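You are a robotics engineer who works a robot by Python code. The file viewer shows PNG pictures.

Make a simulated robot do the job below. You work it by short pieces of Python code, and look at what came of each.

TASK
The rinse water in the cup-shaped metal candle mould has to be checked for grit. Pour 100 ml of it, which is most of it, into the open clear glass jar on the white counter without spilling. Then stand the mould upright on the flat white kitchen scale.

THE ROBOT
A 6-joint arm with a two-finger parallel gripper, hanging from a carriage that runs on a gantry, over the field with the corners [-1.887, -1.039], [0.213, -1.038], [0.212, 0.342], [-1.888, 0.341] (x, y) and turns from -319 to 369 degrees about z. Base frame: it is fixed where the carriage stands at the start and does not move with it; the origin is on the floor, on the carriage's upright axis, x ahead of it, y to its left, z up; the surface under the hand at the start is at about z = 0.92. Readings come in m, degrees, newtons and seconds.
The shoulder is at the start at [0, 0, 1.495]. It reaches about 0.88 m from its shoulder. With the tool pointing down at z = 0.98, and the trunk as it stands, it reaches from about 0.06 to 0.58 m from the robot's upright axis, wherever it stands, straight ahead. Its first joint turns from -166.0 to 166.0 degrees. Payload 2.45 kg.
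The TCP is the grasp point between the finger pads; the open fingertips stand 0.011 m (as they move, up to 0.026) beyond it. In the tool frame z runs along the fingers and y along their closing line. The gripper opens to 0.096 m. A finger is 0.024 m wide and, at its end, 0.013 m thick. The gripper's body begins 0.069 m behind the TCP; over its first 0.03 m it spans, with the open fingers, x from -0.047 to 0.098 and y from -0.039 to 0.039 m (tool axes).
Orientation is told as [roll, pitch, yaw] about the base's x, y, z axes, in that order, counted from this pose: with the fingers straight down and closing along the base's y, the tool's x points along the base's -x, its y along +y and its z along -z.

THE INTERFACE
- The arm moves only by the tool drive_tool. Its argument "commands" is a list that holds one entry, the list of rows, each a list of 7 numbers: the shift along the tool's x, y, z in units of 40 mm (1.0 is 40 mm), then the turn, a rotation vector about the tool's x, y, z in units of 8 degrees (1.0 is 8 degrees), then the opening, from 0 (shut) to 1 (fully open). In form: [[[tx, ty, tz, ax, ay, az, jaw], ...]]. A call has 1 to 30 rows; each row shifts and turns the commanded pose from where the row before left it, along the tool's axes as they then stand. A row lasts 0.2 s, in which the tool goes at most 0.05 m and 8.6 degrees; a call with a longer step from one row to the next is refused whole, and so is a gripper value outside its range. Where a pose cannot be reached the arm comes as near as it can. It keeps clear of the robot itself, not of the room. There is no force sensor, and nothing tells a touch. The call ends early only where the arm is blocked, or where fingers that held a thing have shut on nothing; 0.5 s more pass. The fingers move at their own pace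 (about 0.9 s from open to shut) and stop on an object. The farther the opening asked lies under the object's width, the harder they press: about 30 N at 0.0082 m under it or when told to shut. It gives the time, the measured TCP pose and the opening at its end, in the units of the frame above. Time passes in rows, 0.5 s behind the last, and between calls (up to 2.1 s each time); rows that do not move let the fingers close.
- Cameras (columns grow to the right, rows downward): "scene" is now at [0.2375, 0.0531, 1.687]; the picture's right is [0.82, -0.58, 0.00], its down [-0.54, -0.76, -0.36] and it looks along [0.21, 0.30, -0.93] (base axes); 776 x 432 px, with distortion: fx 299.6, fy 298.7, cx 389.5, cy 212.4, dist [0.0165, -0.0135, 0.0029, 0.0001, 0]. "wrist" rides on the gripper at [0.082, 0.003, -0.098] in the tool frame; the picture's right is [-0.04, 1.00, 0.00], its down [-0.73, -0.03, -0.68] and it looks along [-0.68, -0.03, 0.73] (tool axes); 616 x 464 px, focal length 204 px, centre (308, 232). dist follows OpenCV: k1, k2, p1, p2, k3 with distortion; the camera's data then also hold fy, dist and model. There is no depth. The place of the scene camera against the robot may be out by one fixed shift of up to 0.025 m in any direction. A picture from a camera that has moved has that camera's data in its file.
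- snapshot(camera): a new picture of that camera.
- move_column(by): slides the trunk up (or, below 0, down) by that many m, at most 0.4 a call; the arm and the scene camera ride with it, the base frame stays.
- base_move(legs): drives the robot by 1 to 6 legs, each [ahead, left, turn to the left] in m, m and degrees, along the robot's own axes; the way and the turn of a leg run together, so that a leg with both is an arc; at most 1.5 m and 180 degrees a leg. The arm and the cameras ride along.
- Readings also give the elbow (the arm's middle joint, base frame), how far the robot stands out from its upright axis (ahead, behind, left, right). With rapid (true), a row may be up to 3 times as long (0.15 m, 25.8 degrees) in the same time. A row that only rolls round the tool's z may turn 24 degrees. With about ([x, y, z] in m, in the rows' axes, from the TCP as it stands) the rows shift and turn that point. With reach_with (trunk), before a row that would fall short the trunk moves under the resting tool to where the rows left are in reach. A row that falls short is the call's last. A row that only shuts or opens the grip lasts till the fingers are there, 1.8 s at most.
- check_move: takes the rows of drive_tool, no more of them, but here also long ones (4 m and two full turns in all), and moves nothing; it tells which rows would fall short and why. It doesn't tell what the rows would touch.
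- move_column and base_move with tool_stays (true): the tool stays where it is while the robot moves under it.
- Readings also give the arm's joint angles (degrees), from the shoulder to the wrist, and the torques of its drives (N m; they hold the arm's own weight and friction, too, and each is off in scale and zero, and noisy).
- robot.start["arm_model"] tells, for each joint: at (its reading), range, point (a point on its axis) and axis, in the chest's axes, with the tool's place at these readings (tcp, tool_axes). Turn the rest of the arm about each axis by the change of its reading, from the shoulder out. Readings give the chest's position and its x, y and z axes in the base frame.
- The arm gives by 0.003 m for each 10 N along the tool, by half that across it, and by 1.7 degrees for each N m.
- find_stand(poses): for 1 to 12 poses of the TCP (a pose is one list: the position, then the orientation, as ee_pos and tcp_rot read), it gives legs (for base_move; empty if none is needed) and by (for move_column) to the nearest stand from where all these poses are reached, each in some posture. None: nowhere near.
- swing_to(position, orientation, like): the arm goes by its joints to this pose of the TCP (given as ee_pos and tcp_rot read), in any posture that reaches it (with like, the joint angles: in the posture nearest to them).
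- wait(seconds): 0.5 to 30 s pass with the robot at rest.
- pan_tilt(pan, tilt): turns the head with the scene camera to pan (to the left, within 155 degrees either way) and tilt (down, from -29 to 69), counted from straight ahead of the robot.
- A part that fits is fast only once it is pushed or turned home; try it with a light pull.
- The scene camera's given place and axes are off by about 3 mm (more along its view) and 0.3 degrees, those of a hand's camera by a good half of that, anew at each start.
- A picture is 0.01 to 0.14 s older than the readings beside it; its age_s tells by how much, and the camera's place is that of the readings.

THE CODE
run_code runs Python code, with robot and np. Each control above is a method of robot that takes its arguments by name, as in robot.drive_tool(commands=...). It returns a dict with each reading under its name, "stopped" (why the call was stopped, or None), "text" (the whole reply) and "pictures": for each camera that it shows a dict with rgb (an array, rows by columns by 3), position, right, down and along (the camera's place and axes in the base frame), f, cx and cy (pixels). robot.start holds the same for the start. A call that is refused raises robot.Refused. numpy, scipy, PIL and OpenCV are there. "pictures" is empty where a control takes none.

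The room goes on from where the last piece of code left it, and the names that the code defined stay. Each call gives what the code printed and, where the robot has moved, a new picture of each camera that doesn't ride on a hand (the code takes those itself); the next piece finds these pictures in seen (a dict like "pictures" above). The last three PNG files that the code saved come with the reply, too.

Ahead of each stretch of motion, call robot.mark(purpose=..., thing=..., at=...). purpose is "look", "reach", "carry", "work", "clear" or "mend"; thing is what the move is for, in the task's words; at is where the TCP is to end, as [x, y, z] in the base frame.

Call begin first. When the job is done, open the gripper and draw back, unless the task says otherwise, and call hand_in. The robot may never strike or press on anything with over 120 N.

Request:
begin()

```text
The code runs in /workdir/runs/start0.
t: 0.0
ee_pos: [0.4905, -0.144, 0.9995]
tcp_rot: [-0.1, 0.0, 0.0]
width: 0.096
joint angles: [16.4, 29.3, 0.0, 70.8, 0.0, -100.1, -16.4]
joint torques: [-0.05, 17.02, 0.06, 6.72, 0.11, 0.08, -0.03]
elbow: [0.1953, -0.057, 1.2024]
trunk travel left (down, up): [-0.529, 0.073]
robot x, y, heading: [-0.0027, -0.0032, -0.1]
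stands out: [0.537, 0.094, 0.121, 0.214]
chest position: [0.0011, 0.0002, 1.4945]
chest axes: [[1.0, 0.0, 0.0], [0.0, 1.0, 0.0], [0.0, 0.0, 1.0]]
head pan, tilt: [54.8, 68.8]
at 0 s; pictures: scene
```

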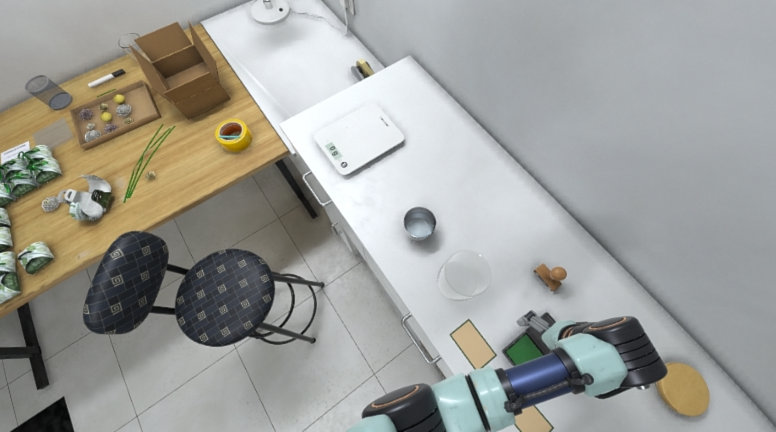

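```python
import json
from PIL import Image
s=robot.start
for k,v in s.items():
    if k!='pictures': print(k, v)
for c,p in s['pictures'].items():
    print(c,{k:v for k,v in p.items() if k!='rgb'})
w=robot.snapshot(camera='wrist'); 
print({k:v for k,v in w['pictures']['wrist'].items() if k!='rgb'})
Image.fromarray(w['pictures']['wrist']['rgb']).resize((1232,928),Image.LANCZOS).save('w0.png')
sc=s['pictures']['scene']
Image.fromarray(sc['rgb']).crop((290,80,590,380)).resize((1200,1200),Image.LANCZOS).save('s0.png')
```

```text
stopped None
text t: 0.0
ee_pos: [0.4905, -0.144, 0.9995]
tcp_rot: [-0.1, 0.0, 0.0]
width: 0.096
joint angles: [16.4, 29.3, 0.0, 70.8, 0.0, -100.1, -16.4]
joint torques: [-0.05, 17.02, 0.06, 6.72, 0.11, 0.08, -0.03]
elbow: [0.1953, -0.057, 1.2024]
trunk travel left (down, up): [-0.529, 0.073]
robot x, y, heading: [-0.0027, -0.0032, -0.1]
stands out: [0.537, 0.094, 0.121, 0.214]
chest position: [0.0011, 0.0002, 1.4945]
chest axes: [[1.0, 0.0, 0.0], [0.0, 1.0, 0.0], [0.0, 0.0, 1.0]]
head pan, tilt: [54.8, 68.8]
t 0.0
ee_pos [0.4905, -0.144, 0.9995]
tcp_rot [-0.1, 0.0, 0.0]
width 0.096
joint angles [16.4, 29.3, 0.0, 70.8, 0.0, -100.1, -16.4]
joint torques [-0.05, 17.02, 0.06, 6.72, 0.11, 0.08, -0.03]
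elbow [0.1953, -0.057, 1.2024]
trunk travel left (down, up) [-0.529, 0.073]
robot x, y, heading [-0.0027, -0.0032, -0.1]
stands out [0.537, 0.094, 0.121, 0.214]
chest position [0.0011, 0.0002, 1.4945]
chest axes [[1.0, 0.0, 0.0], [0.0, 1.0, 0.0], [0.0, 0.0, 1.0]]
head pan, tilt [54.8, 68.8]
arm_model {'at': [16.4, 29.26, 0.0, 70.83, 0.0, -100.09, -16.39], 'range': [[-164.0, 164.0], [-66.0, 124.0], [0.0, 0.0], [2.0, 147.0], [-164.0, 164.0], [-115.0, 55.0], [-172.0, 172.0]], 'point': [[0.0, 0.0, 0.1009], [0.0, 0.0, 0.0], [0.0498, -0.0147, -0.0926], [0.1965, -0.0578, -0.291], [0.2945, -0.0867, -0.3098], [0.4898, -0.1441, -0.2736], [0.4898, -0.1441, -0.3436]], 'axis': [[0.0, 0.0, -1.0], [-0.2823, -0.9593, 0.0], [0.0, 0.0, 0.0], [-0.2823, -0.9593, 0.0], [0.9445, -0.2779, 0.1752], [-0.2823, -0.9593, 0.0001], [0.0001, -0.0001, -1.0]], 'slides': [False, False, False, False, False, False, False], 'tcp': [0.4898, -0.1441, -0.4952], 'tool_axes': [[-1.0, 0.0001, -0.0001], [0.0001, 1.0, -0.0001], [0.0001, -0.0001, -1.0]]}
scene {'position': array([0.2375, 0.0531, 1.687 ]), 'right': array([ 0.8175, -0.576 ,  0.    ]), 'down': array([-0.5368, -0.7619, -0.3624]), 'along': array([ 0.2087,  0.2962, -0.932 ]), 'f': 299.6, 'cx': 389.5, 'cy': 212.4, 'fy': 298.7, 'dist': array([ 0.0165, -0.0135,  0.0029,  0.0001,  0.    ]), 'model': 'radial', 'age_s': 0.035}
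wrist {'position': array([ 0.408 , -0.1395,  1.0974]), 'right': array([3.990e-02, 9.992e-01, 3.000e-04]), 'down': array([ 0.7336, -0.0295,  0.6789]), 'along': array([ 0.6784, -0.0269, -0.7342]), 'f': 203.7, 'cx': 308.0, 'cy': 232.0, 'age_s': 0.041}
{'position': array([ 0.408 , -0.1395,  1.0974]), 'right': array([3.990e-02, 9.992e-01, 3.000e-04]), 'down': array([ 0.7336, -0.0295,  0.6789]), 'along': array([ 0.6784, -0.0269, -0.7342]), 'f': 203.7, 'cx': 308.0, 'cy': 232.0, 'age_s': 0.041}
at 0 s; pictures: w0.png, s0.png
```

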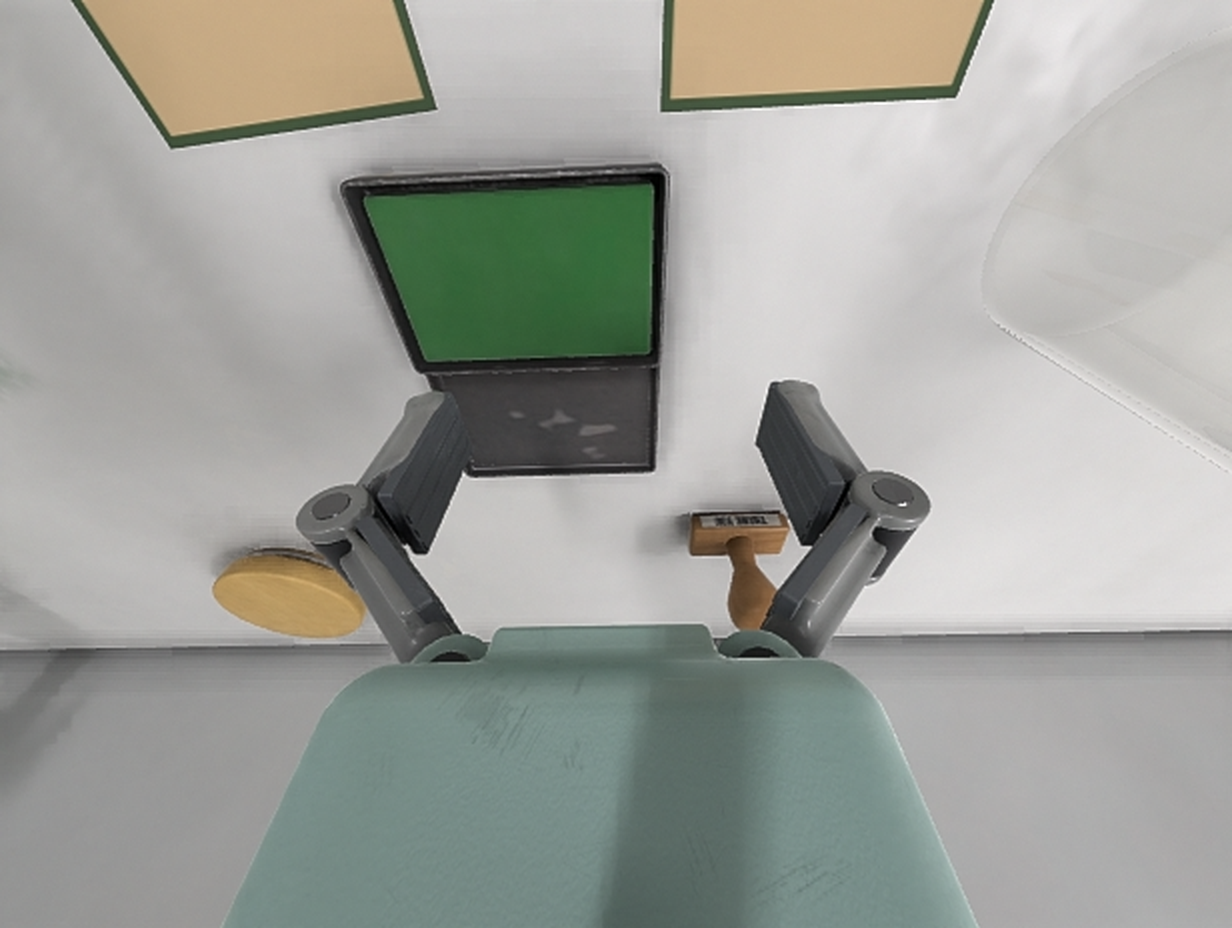

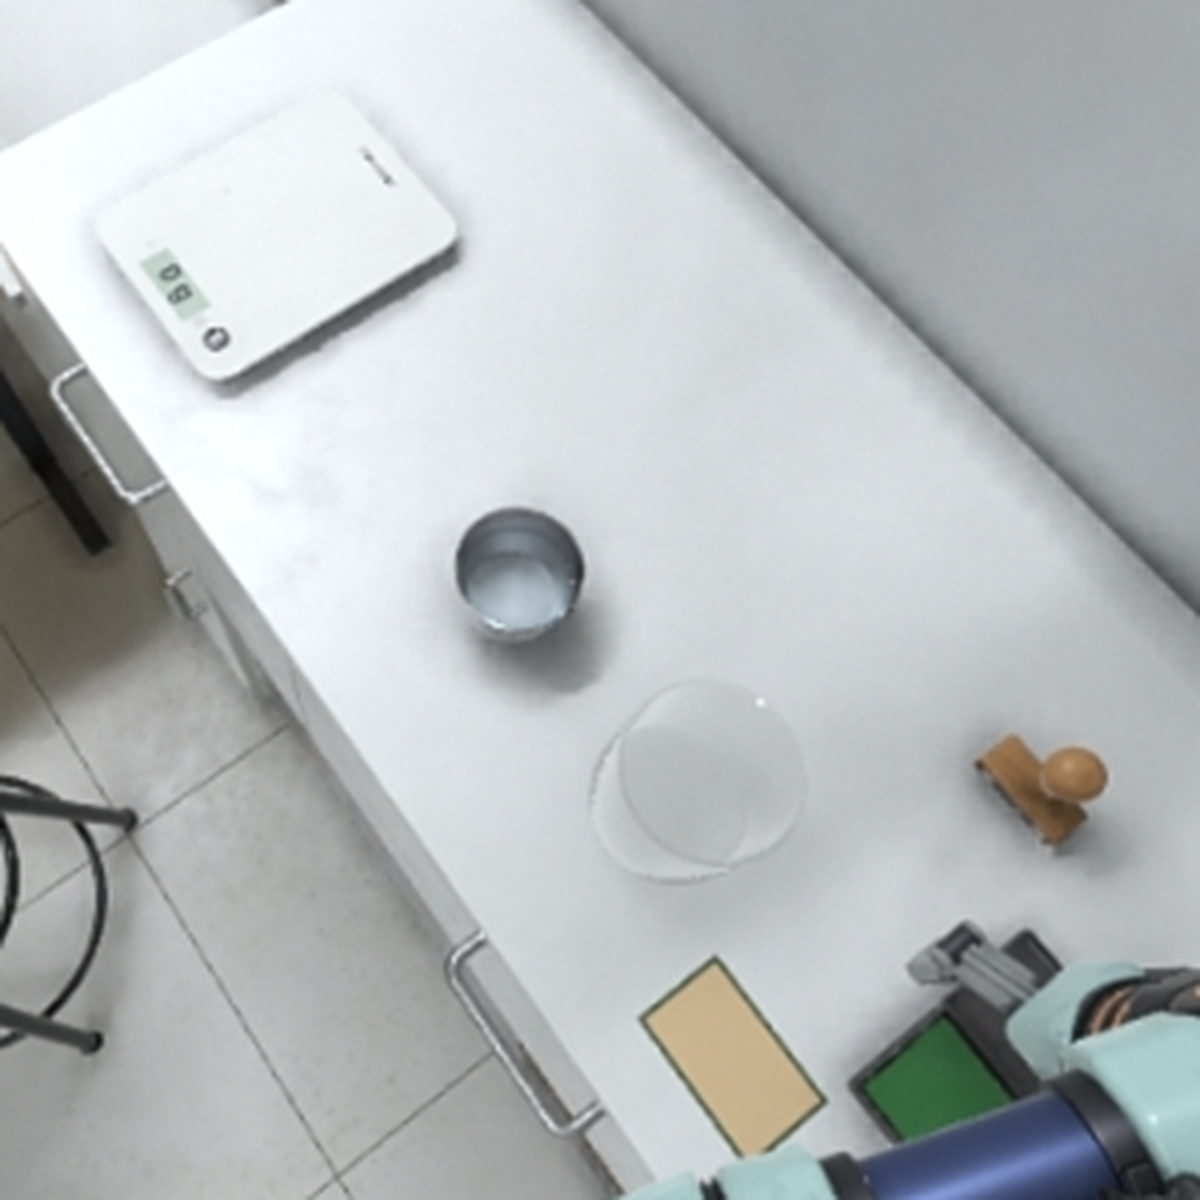

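```python
import cv2
from scipy.spatial.transform import Rotation as Rot
from scipy.optimize import least_squares
def KD(c):
    K=np.array([[c['f'],0,c['cx']],[0,c.get('fy',c['f']),c['cy']],[0,0,1.]])
    return K,np.array(c.get('dist',np.zeros(5)),float)
def Rc(c): return np.array([c['right'],c['down'],c['along']],float)
def ray(c,u,v):
    K,D=KD(c); n=cv2.undistortPoints(np.array([[[u,v]]],float),K,D)[0,0]
    d=Rc(c).T@np.array([n[0],n[1],1]); return d/np.linalg.norm(d)
def onz(c,u,v,z):
    d=ray(c,u,v); p=np.array(c['position']); return p+d*(z-p[2])/d[2]
def proj(c,P):
    P=np.atleast_2d(P); K,D=KD(c); q=(P-np.array(c['position']))@Rc(c).T
    return cv2.projectPoints(q.reshape(-1,1,3),np.zeros(3),np.zeros(3),K,D)[0].reshape(-1,2)
def avgshot(cam,n=8):
    ps=[robot.snapshot(camera=cam)['pictures'][cam] for i in range(n)]
    p=dict(ps[-1]); p['rgb']=np.mean([q['rgb'].astype(float) for q in ps],0); return p
def crop(p,box,sc,name,lo=None,hi=None,curves=()):
    a=np.array(p['rgb'],float)[box[1]:box[3],box[0]:box[2]]
    if lo is not None: a=(a-lo)/(hi-lo)*255
    a=cv2.resize(a,None,fx=sc,fy=sc,interpolation=cv2.INTER_CUBIC)
    a=np.ascontiguousarray(np.clip(a,0,255).astype(np.uint8))
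    for cu in curves:
        uv=(proj(p,cu)-box[:2]+0.5)*sc-0.5
        for q in uv: cv2.circle(a,(int(round(q[0])),int(round(q[1]))),1,(255,0,0),-1)
    Image.fromarray(a).save(name)
S0=avgshot('scene',12); W0=avgshot('wrist',6)
crop(S0,(395,198,445,250),20,'m.png')
crop(S0,(428,240,500,310),14,'j.png',150,230)
crop(W0,(456,0,616,280),4,'wj.png',150,230)
for n,(u,v) in dict(cardA=(715,957),cardB=(641,1019),cardC=(827,1102),sc1=(220,385),sc2=(462,235),sc3=(335,85),sc4=(92,220),jarb=(670,803),mould=(520,570),stamp=(1030,790),edge=(480,930),edge2=(0,245),wall=(1200,615),wall2=(580,0)).items():
    print(n,onz(S0,290+u/4-.5,80+v/4-.5,0.92))
print(onz(W0,956/2,97/2,.92),onz(W0,662/2,111/2,.92))
```

```text
cardA [ 0.40579195 -0.0366197   0.92      ]
cardB [ 0.34748422 -0.03773872  0.92      ]
cardC [ 0.40708993 -0.13322914  0.92      ]
sc1 [0.36871129 0.46474449 0.92      ]
sc2 [0.58770693 0.46828857 0.92      ]
sc3 [0.5892619  0.64308808 0.92      ]
sc4 [0.36464884 0.64214752 0.92      ]
jarb [0.4424303  0.04891269 0.92      ]
mould [0.4596415  0.22711855 0.92      ]
stamp [ 0.63344598 -0.07469577  0.92      ]
edge [0.29938345 0.05675911 0.92      ]
edge2 [0.29648757 0.66240224 0.92      ]
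wall [ 0.81071165 -0.0577177   0.92      ]
wall2 [0.8053332  0.59960455 0.92      ]
[ 0.41470385 -0.02959884  0.92      ] [ 0.41434021 -0.12454487  0.92      ]
at 0 s; pictures: m.png, j.png, wj.png
```

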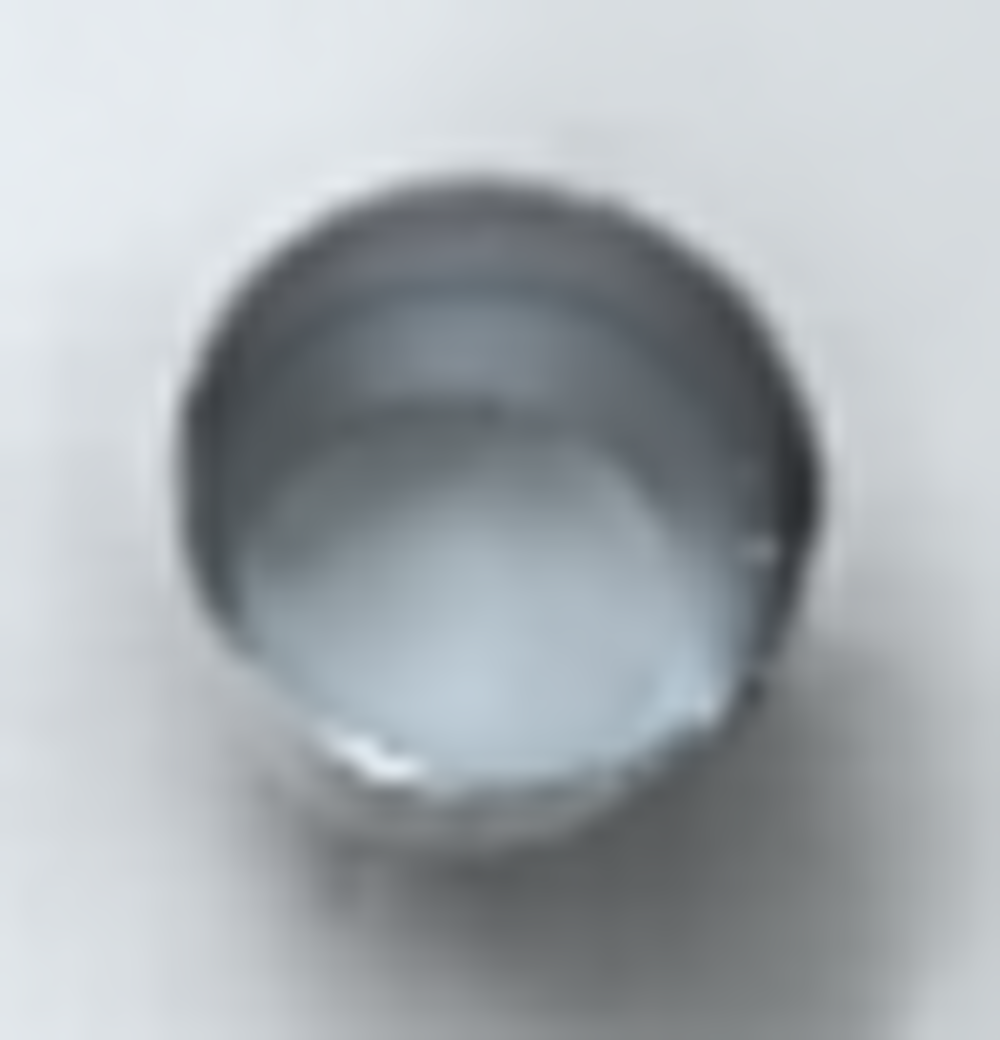

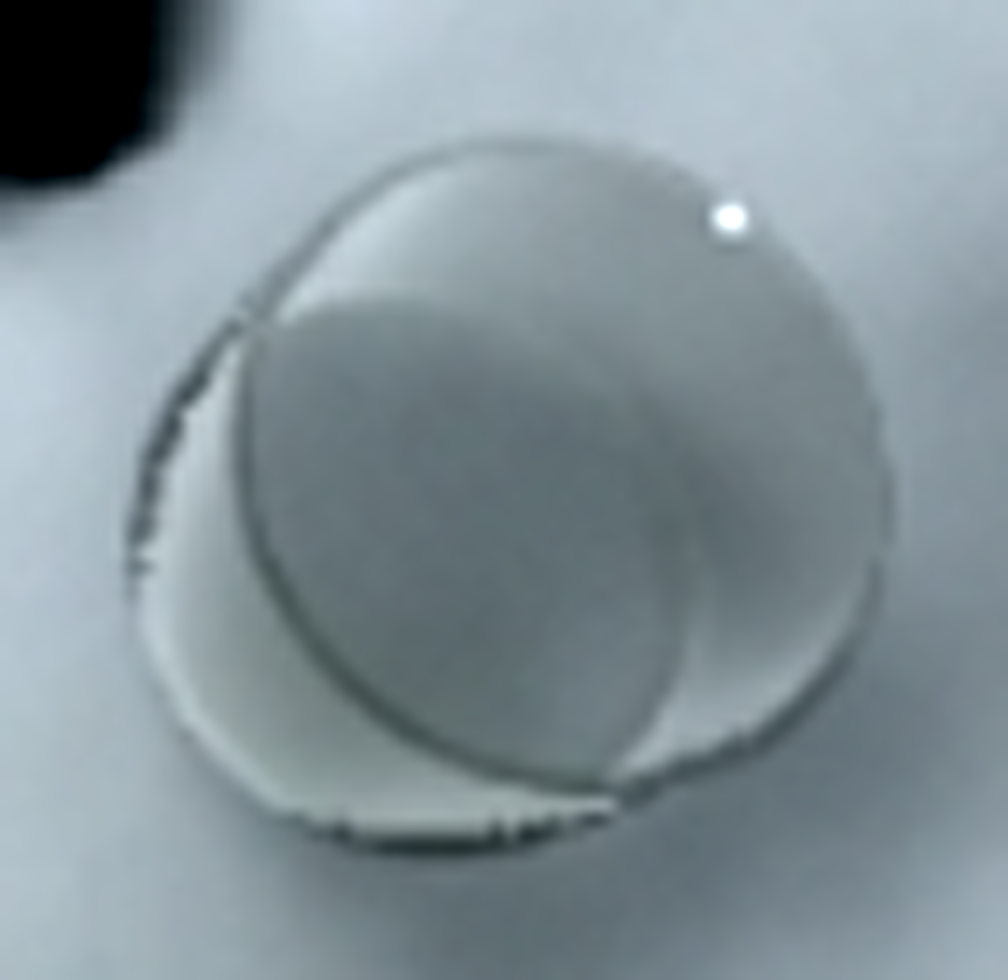

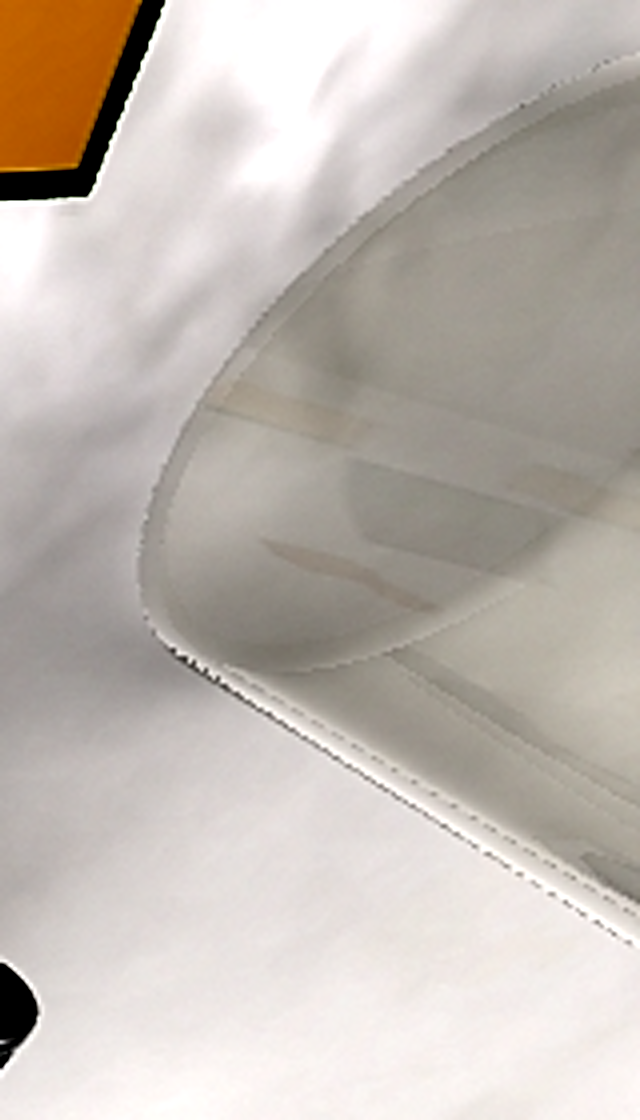

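```python
def circ(x,y,z,r,n=90):
    t=np.linspace(0,2*np.pi,n,endpoint=False); return np.c_[x+r*np.cos(t),y+r*np.sin(t),np.full(n,z)]
def unc(pts,box,sc): return (np.array(pts,float)+.5)/sc-.5+np.array(box[:2])
def cres(c,uv,x,y,z,r):
    P=np.array([onz(c,u,v,z) for u,v in uv]); return np.hypot(P[:,0]-x,P[:,1]-y)-r
ZT=0.918
jr=unc([(540,140),(400,165),(300,255),(240,400),(250,540),(330,665),(450,755),(600,790),(750,745),(860,630),(890,500),(850,340),(670,170)],(428,240),14)
jb=unc([(170,410),(130,530),(140,650),(215,775),(330,838),(440,855),(540,840)],(428,240),14)
f=least_squares(lambda p:np.r_[cres(S0,jr,p[0],p[1],p[2],p[3]),cres(S0,jb,p[0],p[1],ZT+.004,p[4])],[.44,.05,1.0,.05,.05]);print(f.x,np.std(f.fun))
mr=unc([(480,175),(330,218),(225,320),(180,460),(215,610),(330,740),(480,795),(640,765),(770,650),(823,490),(770,320),(640,215)],(395,198),20)
mb=unc([(300,460),(440,412),(580,450),(660,530),(245,560),(470,850),(340,820),(580,825)],(395,198),20)
f=least_squares(lambda p:np.r_[cres(S0,mr,p[0],p[1],p[2],p[3]),cres(S0,mb,p[0],p[1],ZT+.002,p[4])],[.44,.22,1.0,.05,.05]);print(f.x,np.std(f.fun))
wb=unc([(600,65),(450,148),(300,272),(200,400),(140,550),(160,635)],(456,0),4)
for z in (.915,.92,.925):
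    f=least_squares(lambda p:cres(W0,wb,p[0],p[1],z,p[2]),[.44,.05,.05]);print(z,f.x,np.std(f.fun))
crop(S0,(305,95,415,185),10,'sc.png',150,255)
Image.fromarray(S0['rgb'].astype(np.uint8)).resize((1552,864),Image.LANCZOS).save('s0.png')
```

```text
[0.44022025 0.04970488 1.04028358 0.04950894 0.04949733] 0.0004868780002265599
[0.443089   0.21443525 0.98077879 0.04045733 0.03109184] 0.0004927280537317124
0.915 [0.45144753 0.0605649  0.05131416] 0.0001273382163927483
0.92 [0.45025653 0.05508067 0.04990753] 0.00012384758545975976
0.925 [0.44906554 0.04959643 0.04850089] 0.00012035695452752526
at 0 s; pictures: sc.png, s0.png
```

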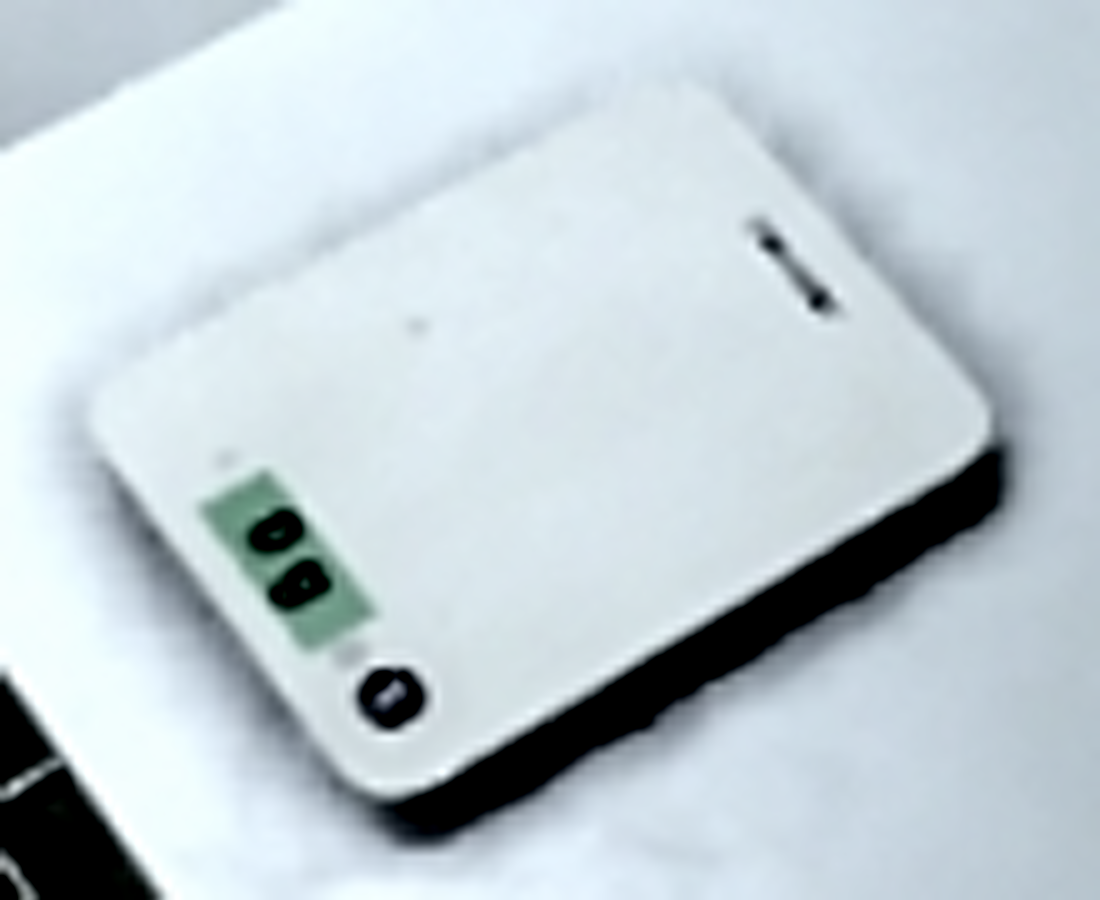

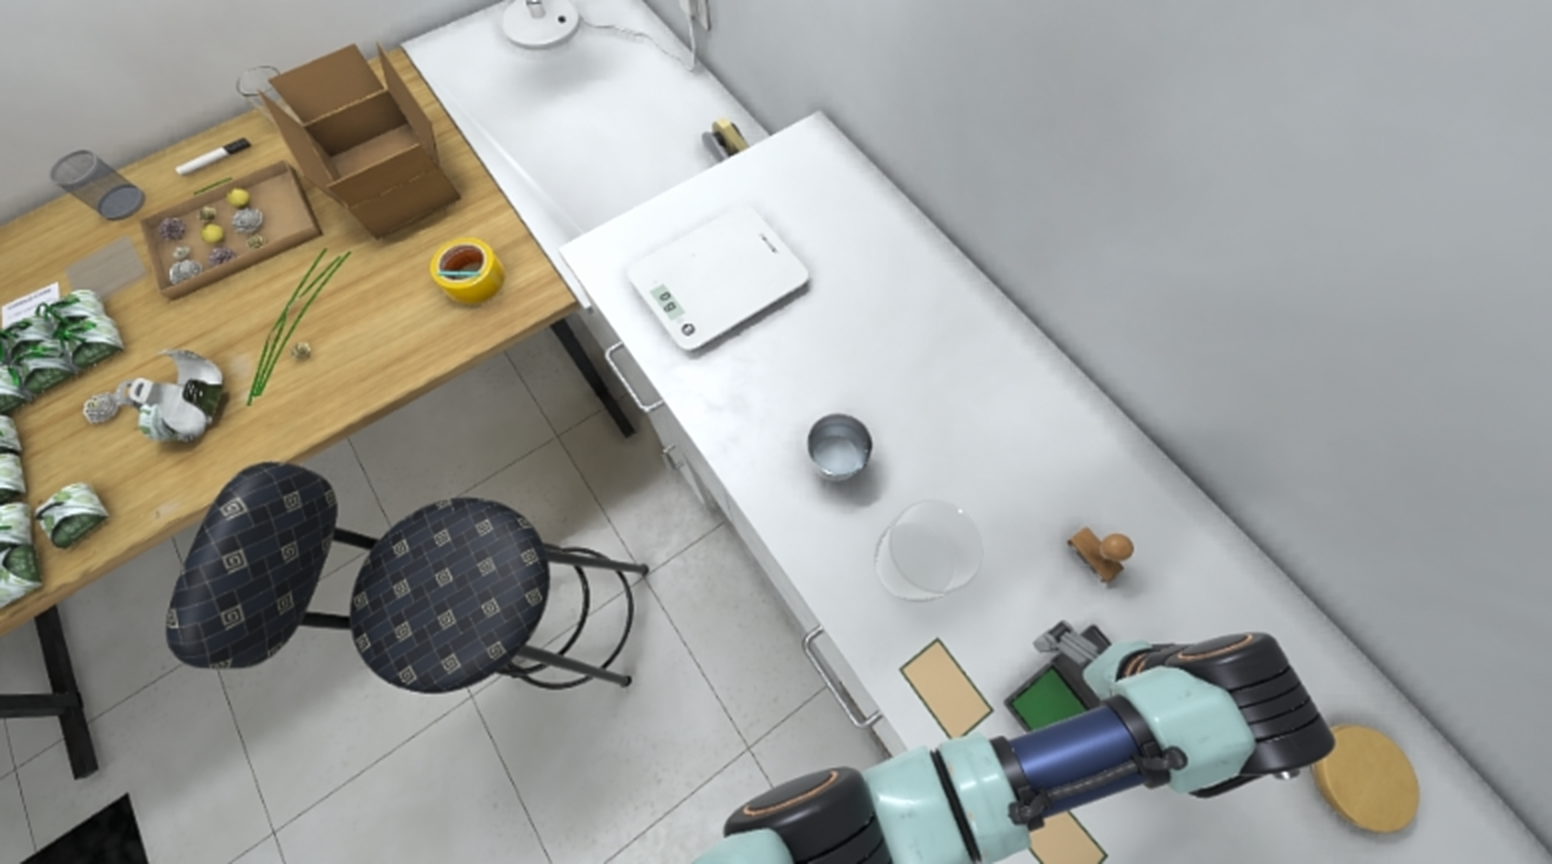

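```python
AM=robot.start['arm_model']; AT=np.array(AM['at']); RG=np.array(AM['range'])
R0=np.diag([-1.,1,-1])
def rpy2R(r): return Rot.from_euler('xyz',r,degrees=True).as_matrix()@R0
def R2rpy(R): return Rot.from_matrix(R@R0.T).as_euler('xyz',degrees=True)
def fk(q,chest,hd=0):
    R=Rot.from_euler('z',hd,degrees=True).as_matrix(); t=np.array(chest,float); pts=[]
    for i in range(7):
        p=np.array(AM['point'][i]); a=np.array(AM['axis'][i]); pts.append(R@p+t)
        if i==2: continue
        Ri=Rot.from_rotvec(a/np.linalg.norm(a)*np.radians(q[i]-AT[i])).as_matrix()
        t=t+R@(p-Ri@p); R=R@Ri
    return R@np.array(AM['tcp'])+t, R@np.array(AM['tool_axes']).T, pts
IDX=[0,1,3,4,5,6]
def ik(p,R,chest,q0,hd=0):
    def res(x):
        q=np.zeros(7); q[IDX]=x; pp,RR,_=fk(q,chest,hd)
        return np.r_[pp-p,0.2*Rot.from_matrix(RR@R.T).as_rotvec()]
    f=least_squares(res,np.clip(np.array(q0)[IDX],RG[IDX,0]+.01,RG[IDX,1]-.01),bounds=(RG[IDX,0],RG[IDX,1]))
    q=np.zeros(7); q[IDX]=f.x; return q,np.linalg.norm(f.fun)
def Rtool(az,pit):
    # fingers point toward azimuth az, pit degrees below horizontal, camera on top
    a,p=np.radians(az),np.radians(pit); h=np.array([np.cos(a),np.sin(a),0]); u=np.array([0,0,1.])
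    z=h*np.cos(p)-u*np.sin(p); x=h*np.sin(p)+u*np.cos(p); return np.c_[x,np.cross(z,x),z]
np.set_printoptions(precision=4,suppress=True,linewidth=150)
print(R2rpy(Rtool(-90,30)),R2rpy(Rtool(-180,90)))
for chest in ([0,0,1.4945],[0,.3,1.4945],[.1,.3,1.4945],[.15,.33,1.4945],[.1,.2,1.4945]):
  for az in (-90,-75):
    print(chest,az); q=AT
    for n,p,R in [('pre',[.451,.32,1.02],Rtool(az,35)),('grasp',[.451,.222,.956],Rtool(az,30)),('p0',[.45,.13,1.09],Rtool(az,50)),('p1',[.45,.10,1.1],Rtool(az,105)),('place',[.49,.55,.975],Rtool(az,30)),('place2',[.49,.55,.975],Rtool(-45,30))]:
        q,e=ik(np.array(p),R,chest,q); print('  ',n,q.round(0),round(e,4),fk(q,chest)[2][3].round(2))
```

```text
[ 0. 60. 90.] [0. 0. 0.]
[0, 0, 1.4945] -90
   pre [-48.  57.   0.  13. -35. -99. -42.] 0.0653 [0.21 0.24 1.33]
   grasp [-43.  49.   0.  13. -41. -95. -42.] 0.0569 [0.21 0.2  1.29]
   p0 [ -31.   65.    0.    2.  -34. -102.  -52.] 0.0559 [0.29 0.17 1.38]
   p1 [ -5.  69.   0.   2.  16. -95. -90.] 0.1169 [0.34 0.03 1.4 ]
   place [-57.  60.   0.  13. -31. -78. -38.] 0.2154 [0.18 0.27 1.35]
   place2 [-61.  55.   0.  13. -53. -63. -64.] 0.1454 [0.15 0.27 1.32]
[0, 0, 1.4945] -75
   pre [-51.  56.   0.  13. -42. -94. -51.] 0.0439 [0.2  0.24 1.33]
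   grasp [-45.  47.   0.  13. -48. -90. -49.] 0.0349 [0.2  0.2  1.28]
   p0 [-33.  64.   0.   2. -38. -98. -61.] 0.0764 [0.28 0.18 1.37]
   p1 [  -5.   69.    0.    2.   15.  -97. -104.] 0.1069 [0.34 0.03 1.4 ]
   place [-59.  59.   0.  13. -40. -74. -48.] 0.1949 [0.17 0.27 1.34]
   place2 [-61.  55.   0.  13. -53. -63. -64.] 0.1454 [0.15 0.27 1.32]
[0, 0.3, 1.4945] -90
   pre [ -24.   27.    0.   61.  -52. -108.  -74.] 0.0 [0.17 0.38 1.19]
   grasp [-14.  25.   0.  48. -57. -93. -68.] 0.0 [0.18 0.35 1.19]
   p0 [   4.   20.    0.   93.  -42. -105. -108.] 0.0 [0.16 0.29 1.17]
   p1 [  30.   32.    0.   80.   16. -115. -113.] 0.0261 [0.19 0.19 1.21]
   place [-42.  53.   0.  13. -41. -93. -45.] 0.0768 [0.22 0.5  1.31]
   place2 [-47.  46.   0.  13. -63. -77. -61.] 0.0016 [0.19 0.51 1.28]
[0, 0.3, 1.4945] -75
   pre [ -26.   18.    0.   75.  -55. -100.  -86.] 0.0 [0.13 0.36 1.17]
   grasp [-15.  15.   0.  64. -60. -84. -80.] 0.0 [0.12 0.33 1.16]
   p0 [   4.   15.    0.  101.  -38.  -98. -121.] 0.0 [0.12 0.29 1.16]
   p1 [  29.   35.    0.   75.   13. -115. -128.] 0.0333 [0.2  0.19 1.22]
   place [-45.  51.   0.  13. -49. -88. -52.] 0.0536 [0.21 0.51 1.3 ]
   place2 [-47.  46.   0.  13. -63. -77. -61.] 0.0016 [0.19 0.51 1.28]
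[0.1, 0.3, 1.4945] -90
   pre [ -30.    9.    0.   86.  -54. -115.  -77.] 0.0106 [0.18 0.35 1.15]
   grasp [ -18.    6.    0.   76.  -57. -101.  -74.] 0.0 [0.17 0.32 1.15]
   p0 [   5.    5.    0.  114.  -43. -109. -113.] 0.0 [0.17 0.29 1.15]
   p1 [  37.   13.    0.  108.   17. -115. -118.] 0.0596 [0.19 0.23 1.16]
   place [ -49.   50.    0.   13.  -37. -102.  -38.] 0.0373 [0.29 0.52 1.29]
   place2 [-57.  48.   0.   2. -60. -85. -49.] 0.0286 [0.26 0.54 1.28]
[0.1, 0.3, 1.4945] -75
   pre [ -33.    3.    0.   95.  -56. -109.  -86.] 0.0 [0.15 0.33 1.14]
   grasp [-20.  -2.   0.  85. -60. -91. -82.] 0.0 [0.12 0.31 1.14]
   p0 [   6.   -1.    0.  120.  -38. -100. -124.] 0.0 [0.13 0.3  1.14]
   p1 [  36.   13.    0.  106.   14. -115. -133.] 0.0687 [0.2  0.23 1.16]
   place [-52.  48.   0.  13. -45. -98. -45.] 0.017 [0.28 0.53 1.28]
   place2 [-57.  48.   0.   2. -60. -85. -49.] 0.0286 [0.26 0.54 1.28]
[0.15, 0.33, 1.4945] -90
   pre [ -29.   -1.    0.   98.  -54. -115.  -79.] 0.0141 [0.18 0.34 1.14]
   grasp [ -16.   -3.    0.   87.  -58. -100.  -76.] 0.0 [0.16 0.33 1.14]
   p0 [  11.   -2.    0.  122.  -41. -106. -118.] 0.0 [0.17 0.33 1.14]
   p1 [  44.    8.    0.  113.   15. -115. -125.] 0.069 [0.21 0.27 1.15]
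   place [ -51.   47.    0.   13.  -35. -107.  -35.] 0.0071 [0.33 0.55 1.28]
   place2 [-61.  44.   0.   2. -58. -91. -45.] 0.0539 [0.28 0.57 1.27]
[0.15, 0.33, 1.4945] -75
   pre [ -33.   -6.    0.  105.  -56. -110.  -87.] 0.0 [0.15 0.33 1.14]
   grasp [-17. -11.   0.  94. -60. -88. -83.] 0.0 [0.12 0.32 1.14]
   p0 [  13.   -8.    0.  128.  -35.  -97. -130.] 0.0 [0.14 0.33 1.14]
   p1 [  43.    8.    0.  112.   12. -115. -141.] 0.0773 [0.21 0.27 1.15]
   place [ -54.   33.    0.   39.  -46. -111.  -52.] 0.0 [0.28 0.51 1.22]
   place2 [ -60.   13.    0.   71.  -58. -100.  -77.] 0.0 [0.21 0.43 1.16]
[0.1, 0.2, 1.4945] -90
   pre [ -41.   18.    0.   71.  -49. -115.  -64.] 0.0364 [0.21 0.29 1.17]
   grasp [ -31.   14.    0.   66.  -52. -110.  -64.] 0.0 [0.2  0.26 1.16]
   p0 [ -12.    4.    0.  113.  -46. -115. -101.] 0.0127 [0.16 0.21 1.14]
   p1 [  25.    5.    0.  119.   18. -115. -104.] 0.0562 [0.16 0.17 1.14]
   place [-55.  54.   0.  13. -33. -99. -36.] 0.082 [0.28 0.45 1.31]
   place2 [-62.  47.   0.  13. -56. -85. -56.] 0.0146 [0.23 0.45 1.28]
[0.1, 0.2, 1.4945] -75
   pre [ -44.   13.    0.   82.  -53. -115.  -76.] 0.0057 [0.18 0.28 1.16]
   grasp [ -35.    5.    0.   76.  -57. -103.  -73.] 0.0 [0.16 0.24 1.15]
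   p0 [ -12.    0.    0.  119.  -43. -111. -112.] 0.0 [0.14 0.21 1.14]
   p1 [  24.    5.    0.  117.   16. -115. -119.] 0.0667 [0.16 0.17 1.15]
   place [-58.  52.   0.  13. -41. -95. -44.] 0.0623 [0.26 0.45 1.3 ]
   place2 [-62.  47.   0.  13. -56. -85. -56.] 0.0146 [0.23 0.45 1.28]
at 0 s; pictures: none, as the robot has not moved
```

```python
def hv(az): return np.array([np.cos(np.radians(az)),np.sin(np.radians(az)),0])
def marg(q): return np.min(np.minimum(q-RG[:,0],RG[:,1]-q)[IDX])
out=[]
J=np.array([.449,.057,0]);M=np.array([.451,.222,0]);U=np.array([0,0,1.])
for cx in (-.05,0,.05,.1):
 for cy in (.2,.27,.33):
  for az in (-90,-70,-50):
    chest=[cx,cy,1.56]; q=np.array([-20,20,0,60,-55,-90,-80.]); ms=[];qs=[]
    for n,p,R in [('pre',M-.1*hv(az)+U*1.0,Rtool(az,25)),('grasp',M+U*.956,Rtool(az,25)),('p0',J-.06*hv(az)+U*1.1,Rtool(az,50)),('p1',J-.035*hv(az)+U*1.1,Rtool(az,100)),('place',[.49,.55,.975],Rtool(-25,25))]:
        q,e=ik(np.array(p),R,chest,q); ms.append(marg(q) if e<1e-4 else -e*100); qs.append(q)
    out.append((min(ms),cx,cy,az,np.round(ms,0),np.array(qs).round(0)))
out.sort(key=lambda o:-o[0])
for o in out[:12]: print(o[:5])
print(out[0][5]);print(out[1][5])
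```

```text
(np.float64(3.910142490441743), 0, 0.33, -70, array([27., 39., 31.,  4., 27.]))
(np.float64(2.268168362879962), 0, 0.33, -50, array([44., 59., 21.,  2., 27.]))
(np.float64(1.0296659405888704), 0.05, 0.33, -90, array([15., 27., 19.,  1., 45.]))
(np.float64(-0.35422898884665893), 0.05, 0.27, -90, array([-0., -0., 13., -0., -0.]))
(np.float64(-0.5833651674266404), 0.05, 0.33, -70, array([22., 41., 30., -1., 45.]))
(np.float64(-1.1838011546947813), 0.1, 0.33, -90, array([ 9., 24., 18., -1., 42.]))
(np.float64(-1.2044811697621867), 0.05, 0.33, -50, array([40., 61., 18., -1., 45.]))
(np.float64(-1.342101865314424), -0.05, 0.33, -50, array([48., 45., 24., 10., -1.]))
(np.float64(-1.3421018660434616), -0.05, 0.33, -70, array([32., -1., 33., 12., -1.]))
(np.float64(-1.4169141111232193), 0.05, 0.27, -70, array([17., 34., 25., -1., -0.]))
(np.float64(-1.630550610019681), 0.1, 0.27, -90, array([ 6., 19., 12., -2., 36.]))
(np.float64(-1.6634152837371006), 0, 0.27, -50, array([35., 54., 30., -0., -2.]))
[[ -27.   12.    0.   60.  -64.  -88.  -71.]
 [ -12.   19.    0.   41.  -72.  -71.  -64.]
 [  12.    8.    0.   99.  -33.  -84. -126.]
 [  32.   33.    0.   70.    7. -111. -140.]
 [ -45.   28.    0.   29.  -78.  -60.  -65.]]
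[[ -25.   -6.    0.   82.  -68.  -71.  -83.]
 [  -8.    5.    0.   61.  -77.  -52.  -77.]
 [  20.    1.    0.  108.  -19.  -74. -151.]
 [  31.   33.    0.   70.    3. -113. -160.]
 [ -45.   28.    0.   29.  -78.  -60.  -65.]]
at 0 s; pictures: none, as the robot has not moved
```

```python
def pose(r): return np.array(r['ee_pos'],float),rpy2R(r['tcp_rot'])
def rows_from(p,R,poses,jaw):
    rows=[]
    for i,(p1,R1) in enumerate(poses):
        j=jaw[i] if np.ndim(jaw) else jaw
        rows.append([*map(float,R.T@(p1-p)/.04),*map(float,np.degrees(Rot.from_matrix(R.T@R1).as_rotvec())/8),float(j)]); p,R=p1,R1
    return rows
def ease(n,a=0.25):
    t=(np.arange(n)+.5)/n; v=np.minimum(1,np.minimum(t,1-t)/a); return np.cumsum(v)/v.sum()
def path(p0,Ra,p1,Rb,n,via=None,a=.25):
    rv=Rot.from_matrix(Ra.T@Rb).as_rotvec(); p1=np.array(p1,float); v=(p0+p1)/2 if via is None else np.array(via,float)
    return [((1-s)**2*p0+2*s*(1-s)*v+s*s*p1,Ra@Rot.from_rotvec(rv*s).as_matrix()) for s in ease(n,a)]
AZ=-70; PIT=25
robot.mark(purpose='reach',thing='candle mould',at=[0.451,0.222,0.956])
r=robot.move_column(by=0.07); print(r['text'])
S1=avgshot('scene',8); W1=avgshot('wrist',4)
p,R=pose(r)
ps=path(p,R,[0.43,-0.005,1.11],Rtool(AZ,PIT),20,via=[.47,-.11,1.125],a=.2)
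rows=rows_from(p,R,ps,1)
print(np.abs(np.linalg.norm(np.array(rows)[:,3:6],axis=1)).max()*8)
print(robot.check_move(commands=[rows])['text'])
q=np.array(r['joint angles'])
for pp,RR in ps[1::2]:
    q,e=ik(pp,RR,r['chest position'],q); print(pp,q.round(0),round(e,4))
crop(W1,(0,0,616,464),2,'w.png')
```

```text
t: 1.4
ee_pos: [0.4883, -0.1444, 1.0695]
tcp_rot: [-0.1, 0.0, 0.0]
width: 0.096
joint angles: [16.4, 29.3, 0.0, 70.7, 0.0, -99.9, -16.4]
joint torques: [-0.49, 17.41, 0.1, 6.82, 0.14, 0.08, 0.0]
elbow: [0.1966, -0.0578, 1.2755]
trunk travel left (down, up): [-0.599, 0.003]
robot x, y, heading: [-0.0027, -0.0032, -0.1]
stands out: [0.537, 0.094, 0.121, 0.214]
chest position: [-0.0006, -0.0009, 1.566]
chest axes: [[1.0, 0.0, 0.0], [0.0, 1.0, 0.0], [0.0, 0.0, 1.0]]
head pan, tilt: [54.8, 68.8]
7.630536473165177
every row is in reach
[ 0.4871 -0.1422  1.0729] [  15.   29.    0.   71.   -2. -101.  -19.] 0.0
[ 0.4834 -0.1347  1.0823] [  11.   30.    0.   72.   -9. -104.  -26.] 0.0
[ 0.4778 -0.1228  1.0928] [   6.   29.    0.   73.  -19. -107.  -35.] 0.0
[ 0.4715 -0.1087  1.1012] [   1.   28.    0.   74.  -28. -108.  -45.] 0.0
[ 0.4646 -0.0924  1.1074] [  -4.   25.    0.   76.  -37. -108.  -55.] 0.0
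[ 0.4569 -0.0738  1.1113] [ -10.   22.    0.   78.  -45. -106.  -65.] 0.0
[ 0.4486 -0.0531  1.1131] [ -16.   19.    0.   79.  -53. -104.  -73.] 0.0
[ 0.4397 -0.0301  1.1126] [ -21.   15.    0.   81.  -60. -101.  -82.] 0.0
[ 0.4325 -0.0115  1.1109] [-26.  12.   0.  82. -64. -99. -88.] 0.0
[ 0.43  -0.005  1.11 ] [-27.  11.   0.  82. -65. -98. -90.] 0.0
at 1 s; pictures: scene, w.png
```

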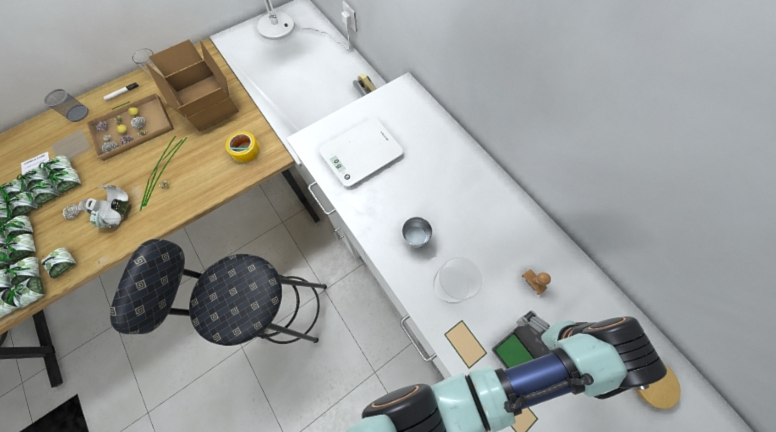

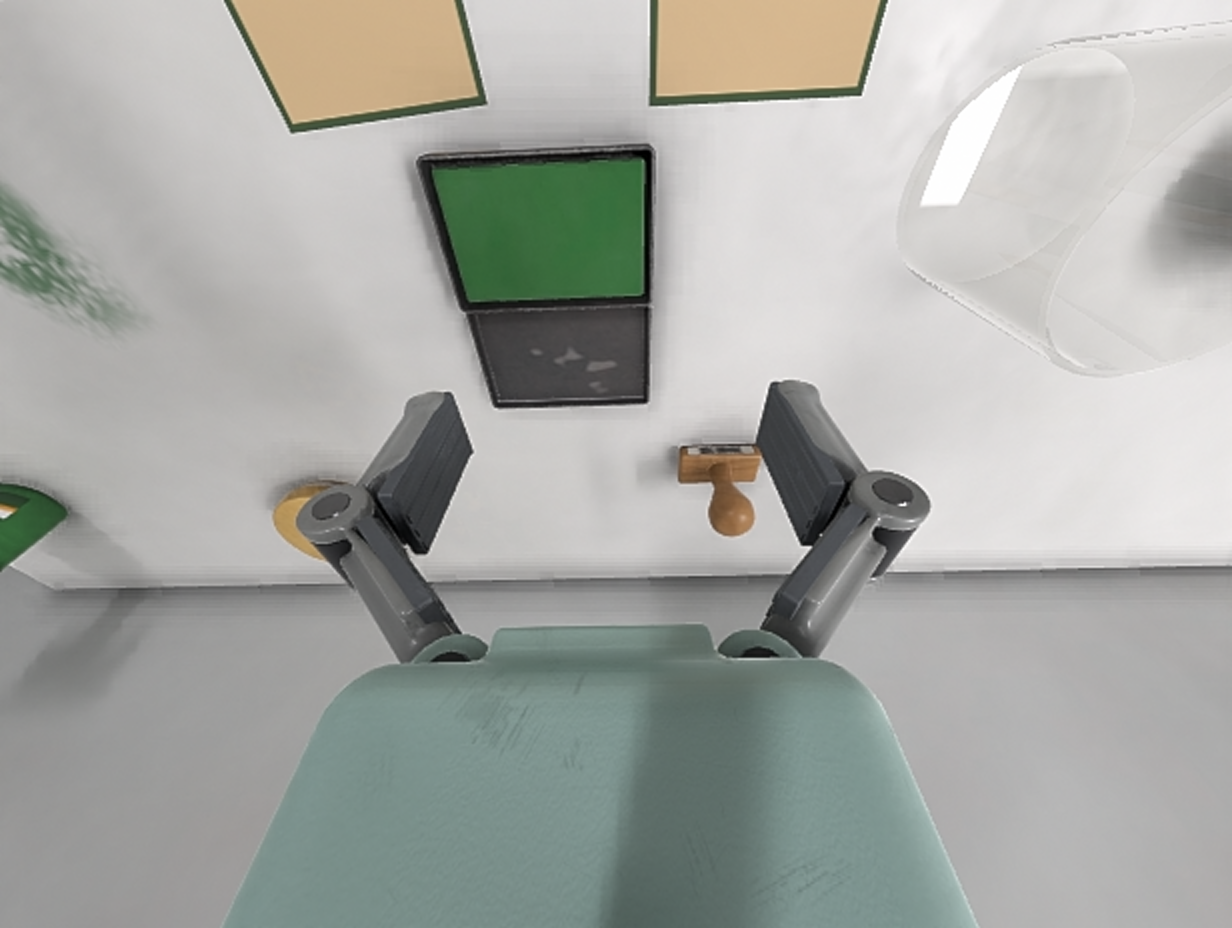

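```python
def tri(obs):
    A=np.zeros((3,3));b=np.zeros(3)
    for c,(u,v) in obs:
        d=ray(c,u,v);Pm=np.eye(3)-np.outer(d,d);A+=Pm;b+=Pm@c['position']
    return np.linalg.solve(A,b)
h2=lambda u,v:unc([(u,v)],(0,0),2)[0]
print(tri([(W0,h2(956,97)),(W1,h2(862,96))]),tri([(W0,h2(171,149)),(W1,h2(291,133))]))
jr1=unc([(1220,88),(1150,155),(1090,222),(1055,280),(1041,320),(1052,355),(1100,377),(1160,372),(1225,353)],(0,0),2)
jb1=unc([(1040,48),(980,85),(930,145),(903,200),(897,240),(905,263)],(0,0),2)
f=least_squares(lambda p:np.r_[cres(W1,jr1,p[0],p[1],p[2],p[3]),cres(W1,jb1,p[0],p[1],p[4],p[3]),cres(W0,wb,p[0],p[1],p[4],p[3])],[.44,.05,1.0,.05,.92]);print(f.x,np.std(f.fun))
```

```text
[ 0.4146 -0.0314  0.9225] [ 0.4175 -0.2966  0.9168]
[0.4501 0.0558 1.0237 0.0518 0.9221] 0.0008389158730495154
at 1 s; pictures: none, as the robot has not moved
```

```python
r=robot.drive_tool(commands=[rows]); print(r['text'])
W2=avgshot('wrist',4); crop(W2,(0,0,616,464),2,'w2.png')
assert r['stopped'] is None and r['ee_pos'][2]>1.10
r=robot.base_move(legs=[[-0.012,0.33,0]]); print(r['text'])
W3=avgshot('wrist',8); S3=avgshot('scene',8); crop(W3,(0,0,616,464),2,'w3.png')
```

```text
t: 5.8
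ee_pos: [0.4295, -0.0039, 1.1093]
tcp_rot: [0.6, 64.9, 110.6]
width: 0.096
joint angles: [-27.0, 10.6, 0.0, 82.5, -65.1, -97.7, -90.1]
joint torques: [-0.52, 11.89, 0.02, 6.13, -1.36, 0.16, -0.07]
elbow: [0.0891, 0.0469, 1.2243]
joints allow a turn about the tool's z of: [260.0, -80.0]
trunk travel left (down, up): [-0.599, 0.003]
robot x, y, heading: [-0.0027, -0.0032, -0.1]
stands out: [0.492, 0.094, 0.244, 0.094]
chest position: [-0.0007, -0.0009, 1.566]
chest axes: [[1.0, 0.0, -0.0001], [0.0, 1.0, 0.0], [0.0001, 0.0, 1.0]]
head pan, tilt: [54.8, 68.8]
t: 8.1
ee_pos: [0.4185, 0.3265, 1.1099]
tcp_rot: [0.4, 65.0, 110.5]
width: 0.096
joint angles: [-26.9, 10.6, 0.0, 82.5, -65.1, -97.7, -90.1]
joint torques: [-0.16, 11.26, 0.38, 7.01, -1.15, 0.15, -0.06]
elbow: [0.0741, 0.3776, 1.2236]
trunk travel left (down, up): [-0.6, 0.002]
robot x, y, heading: [-0.0107, 0.3315, -0.1]
stands out: [0.493, 0.094, 0.244, 0.094]
chest position: [-0.0125, 0.3311, 1.5648]
chest axes: [[1.0, -0.0015, 0.0], [0.0015, 1.0, 0.0], [0.0, 0.0, 1.0]]
head pan, tilt: [54.8, 68.8]
at 8 s; pictures: scene, w2.png, w3.png
```

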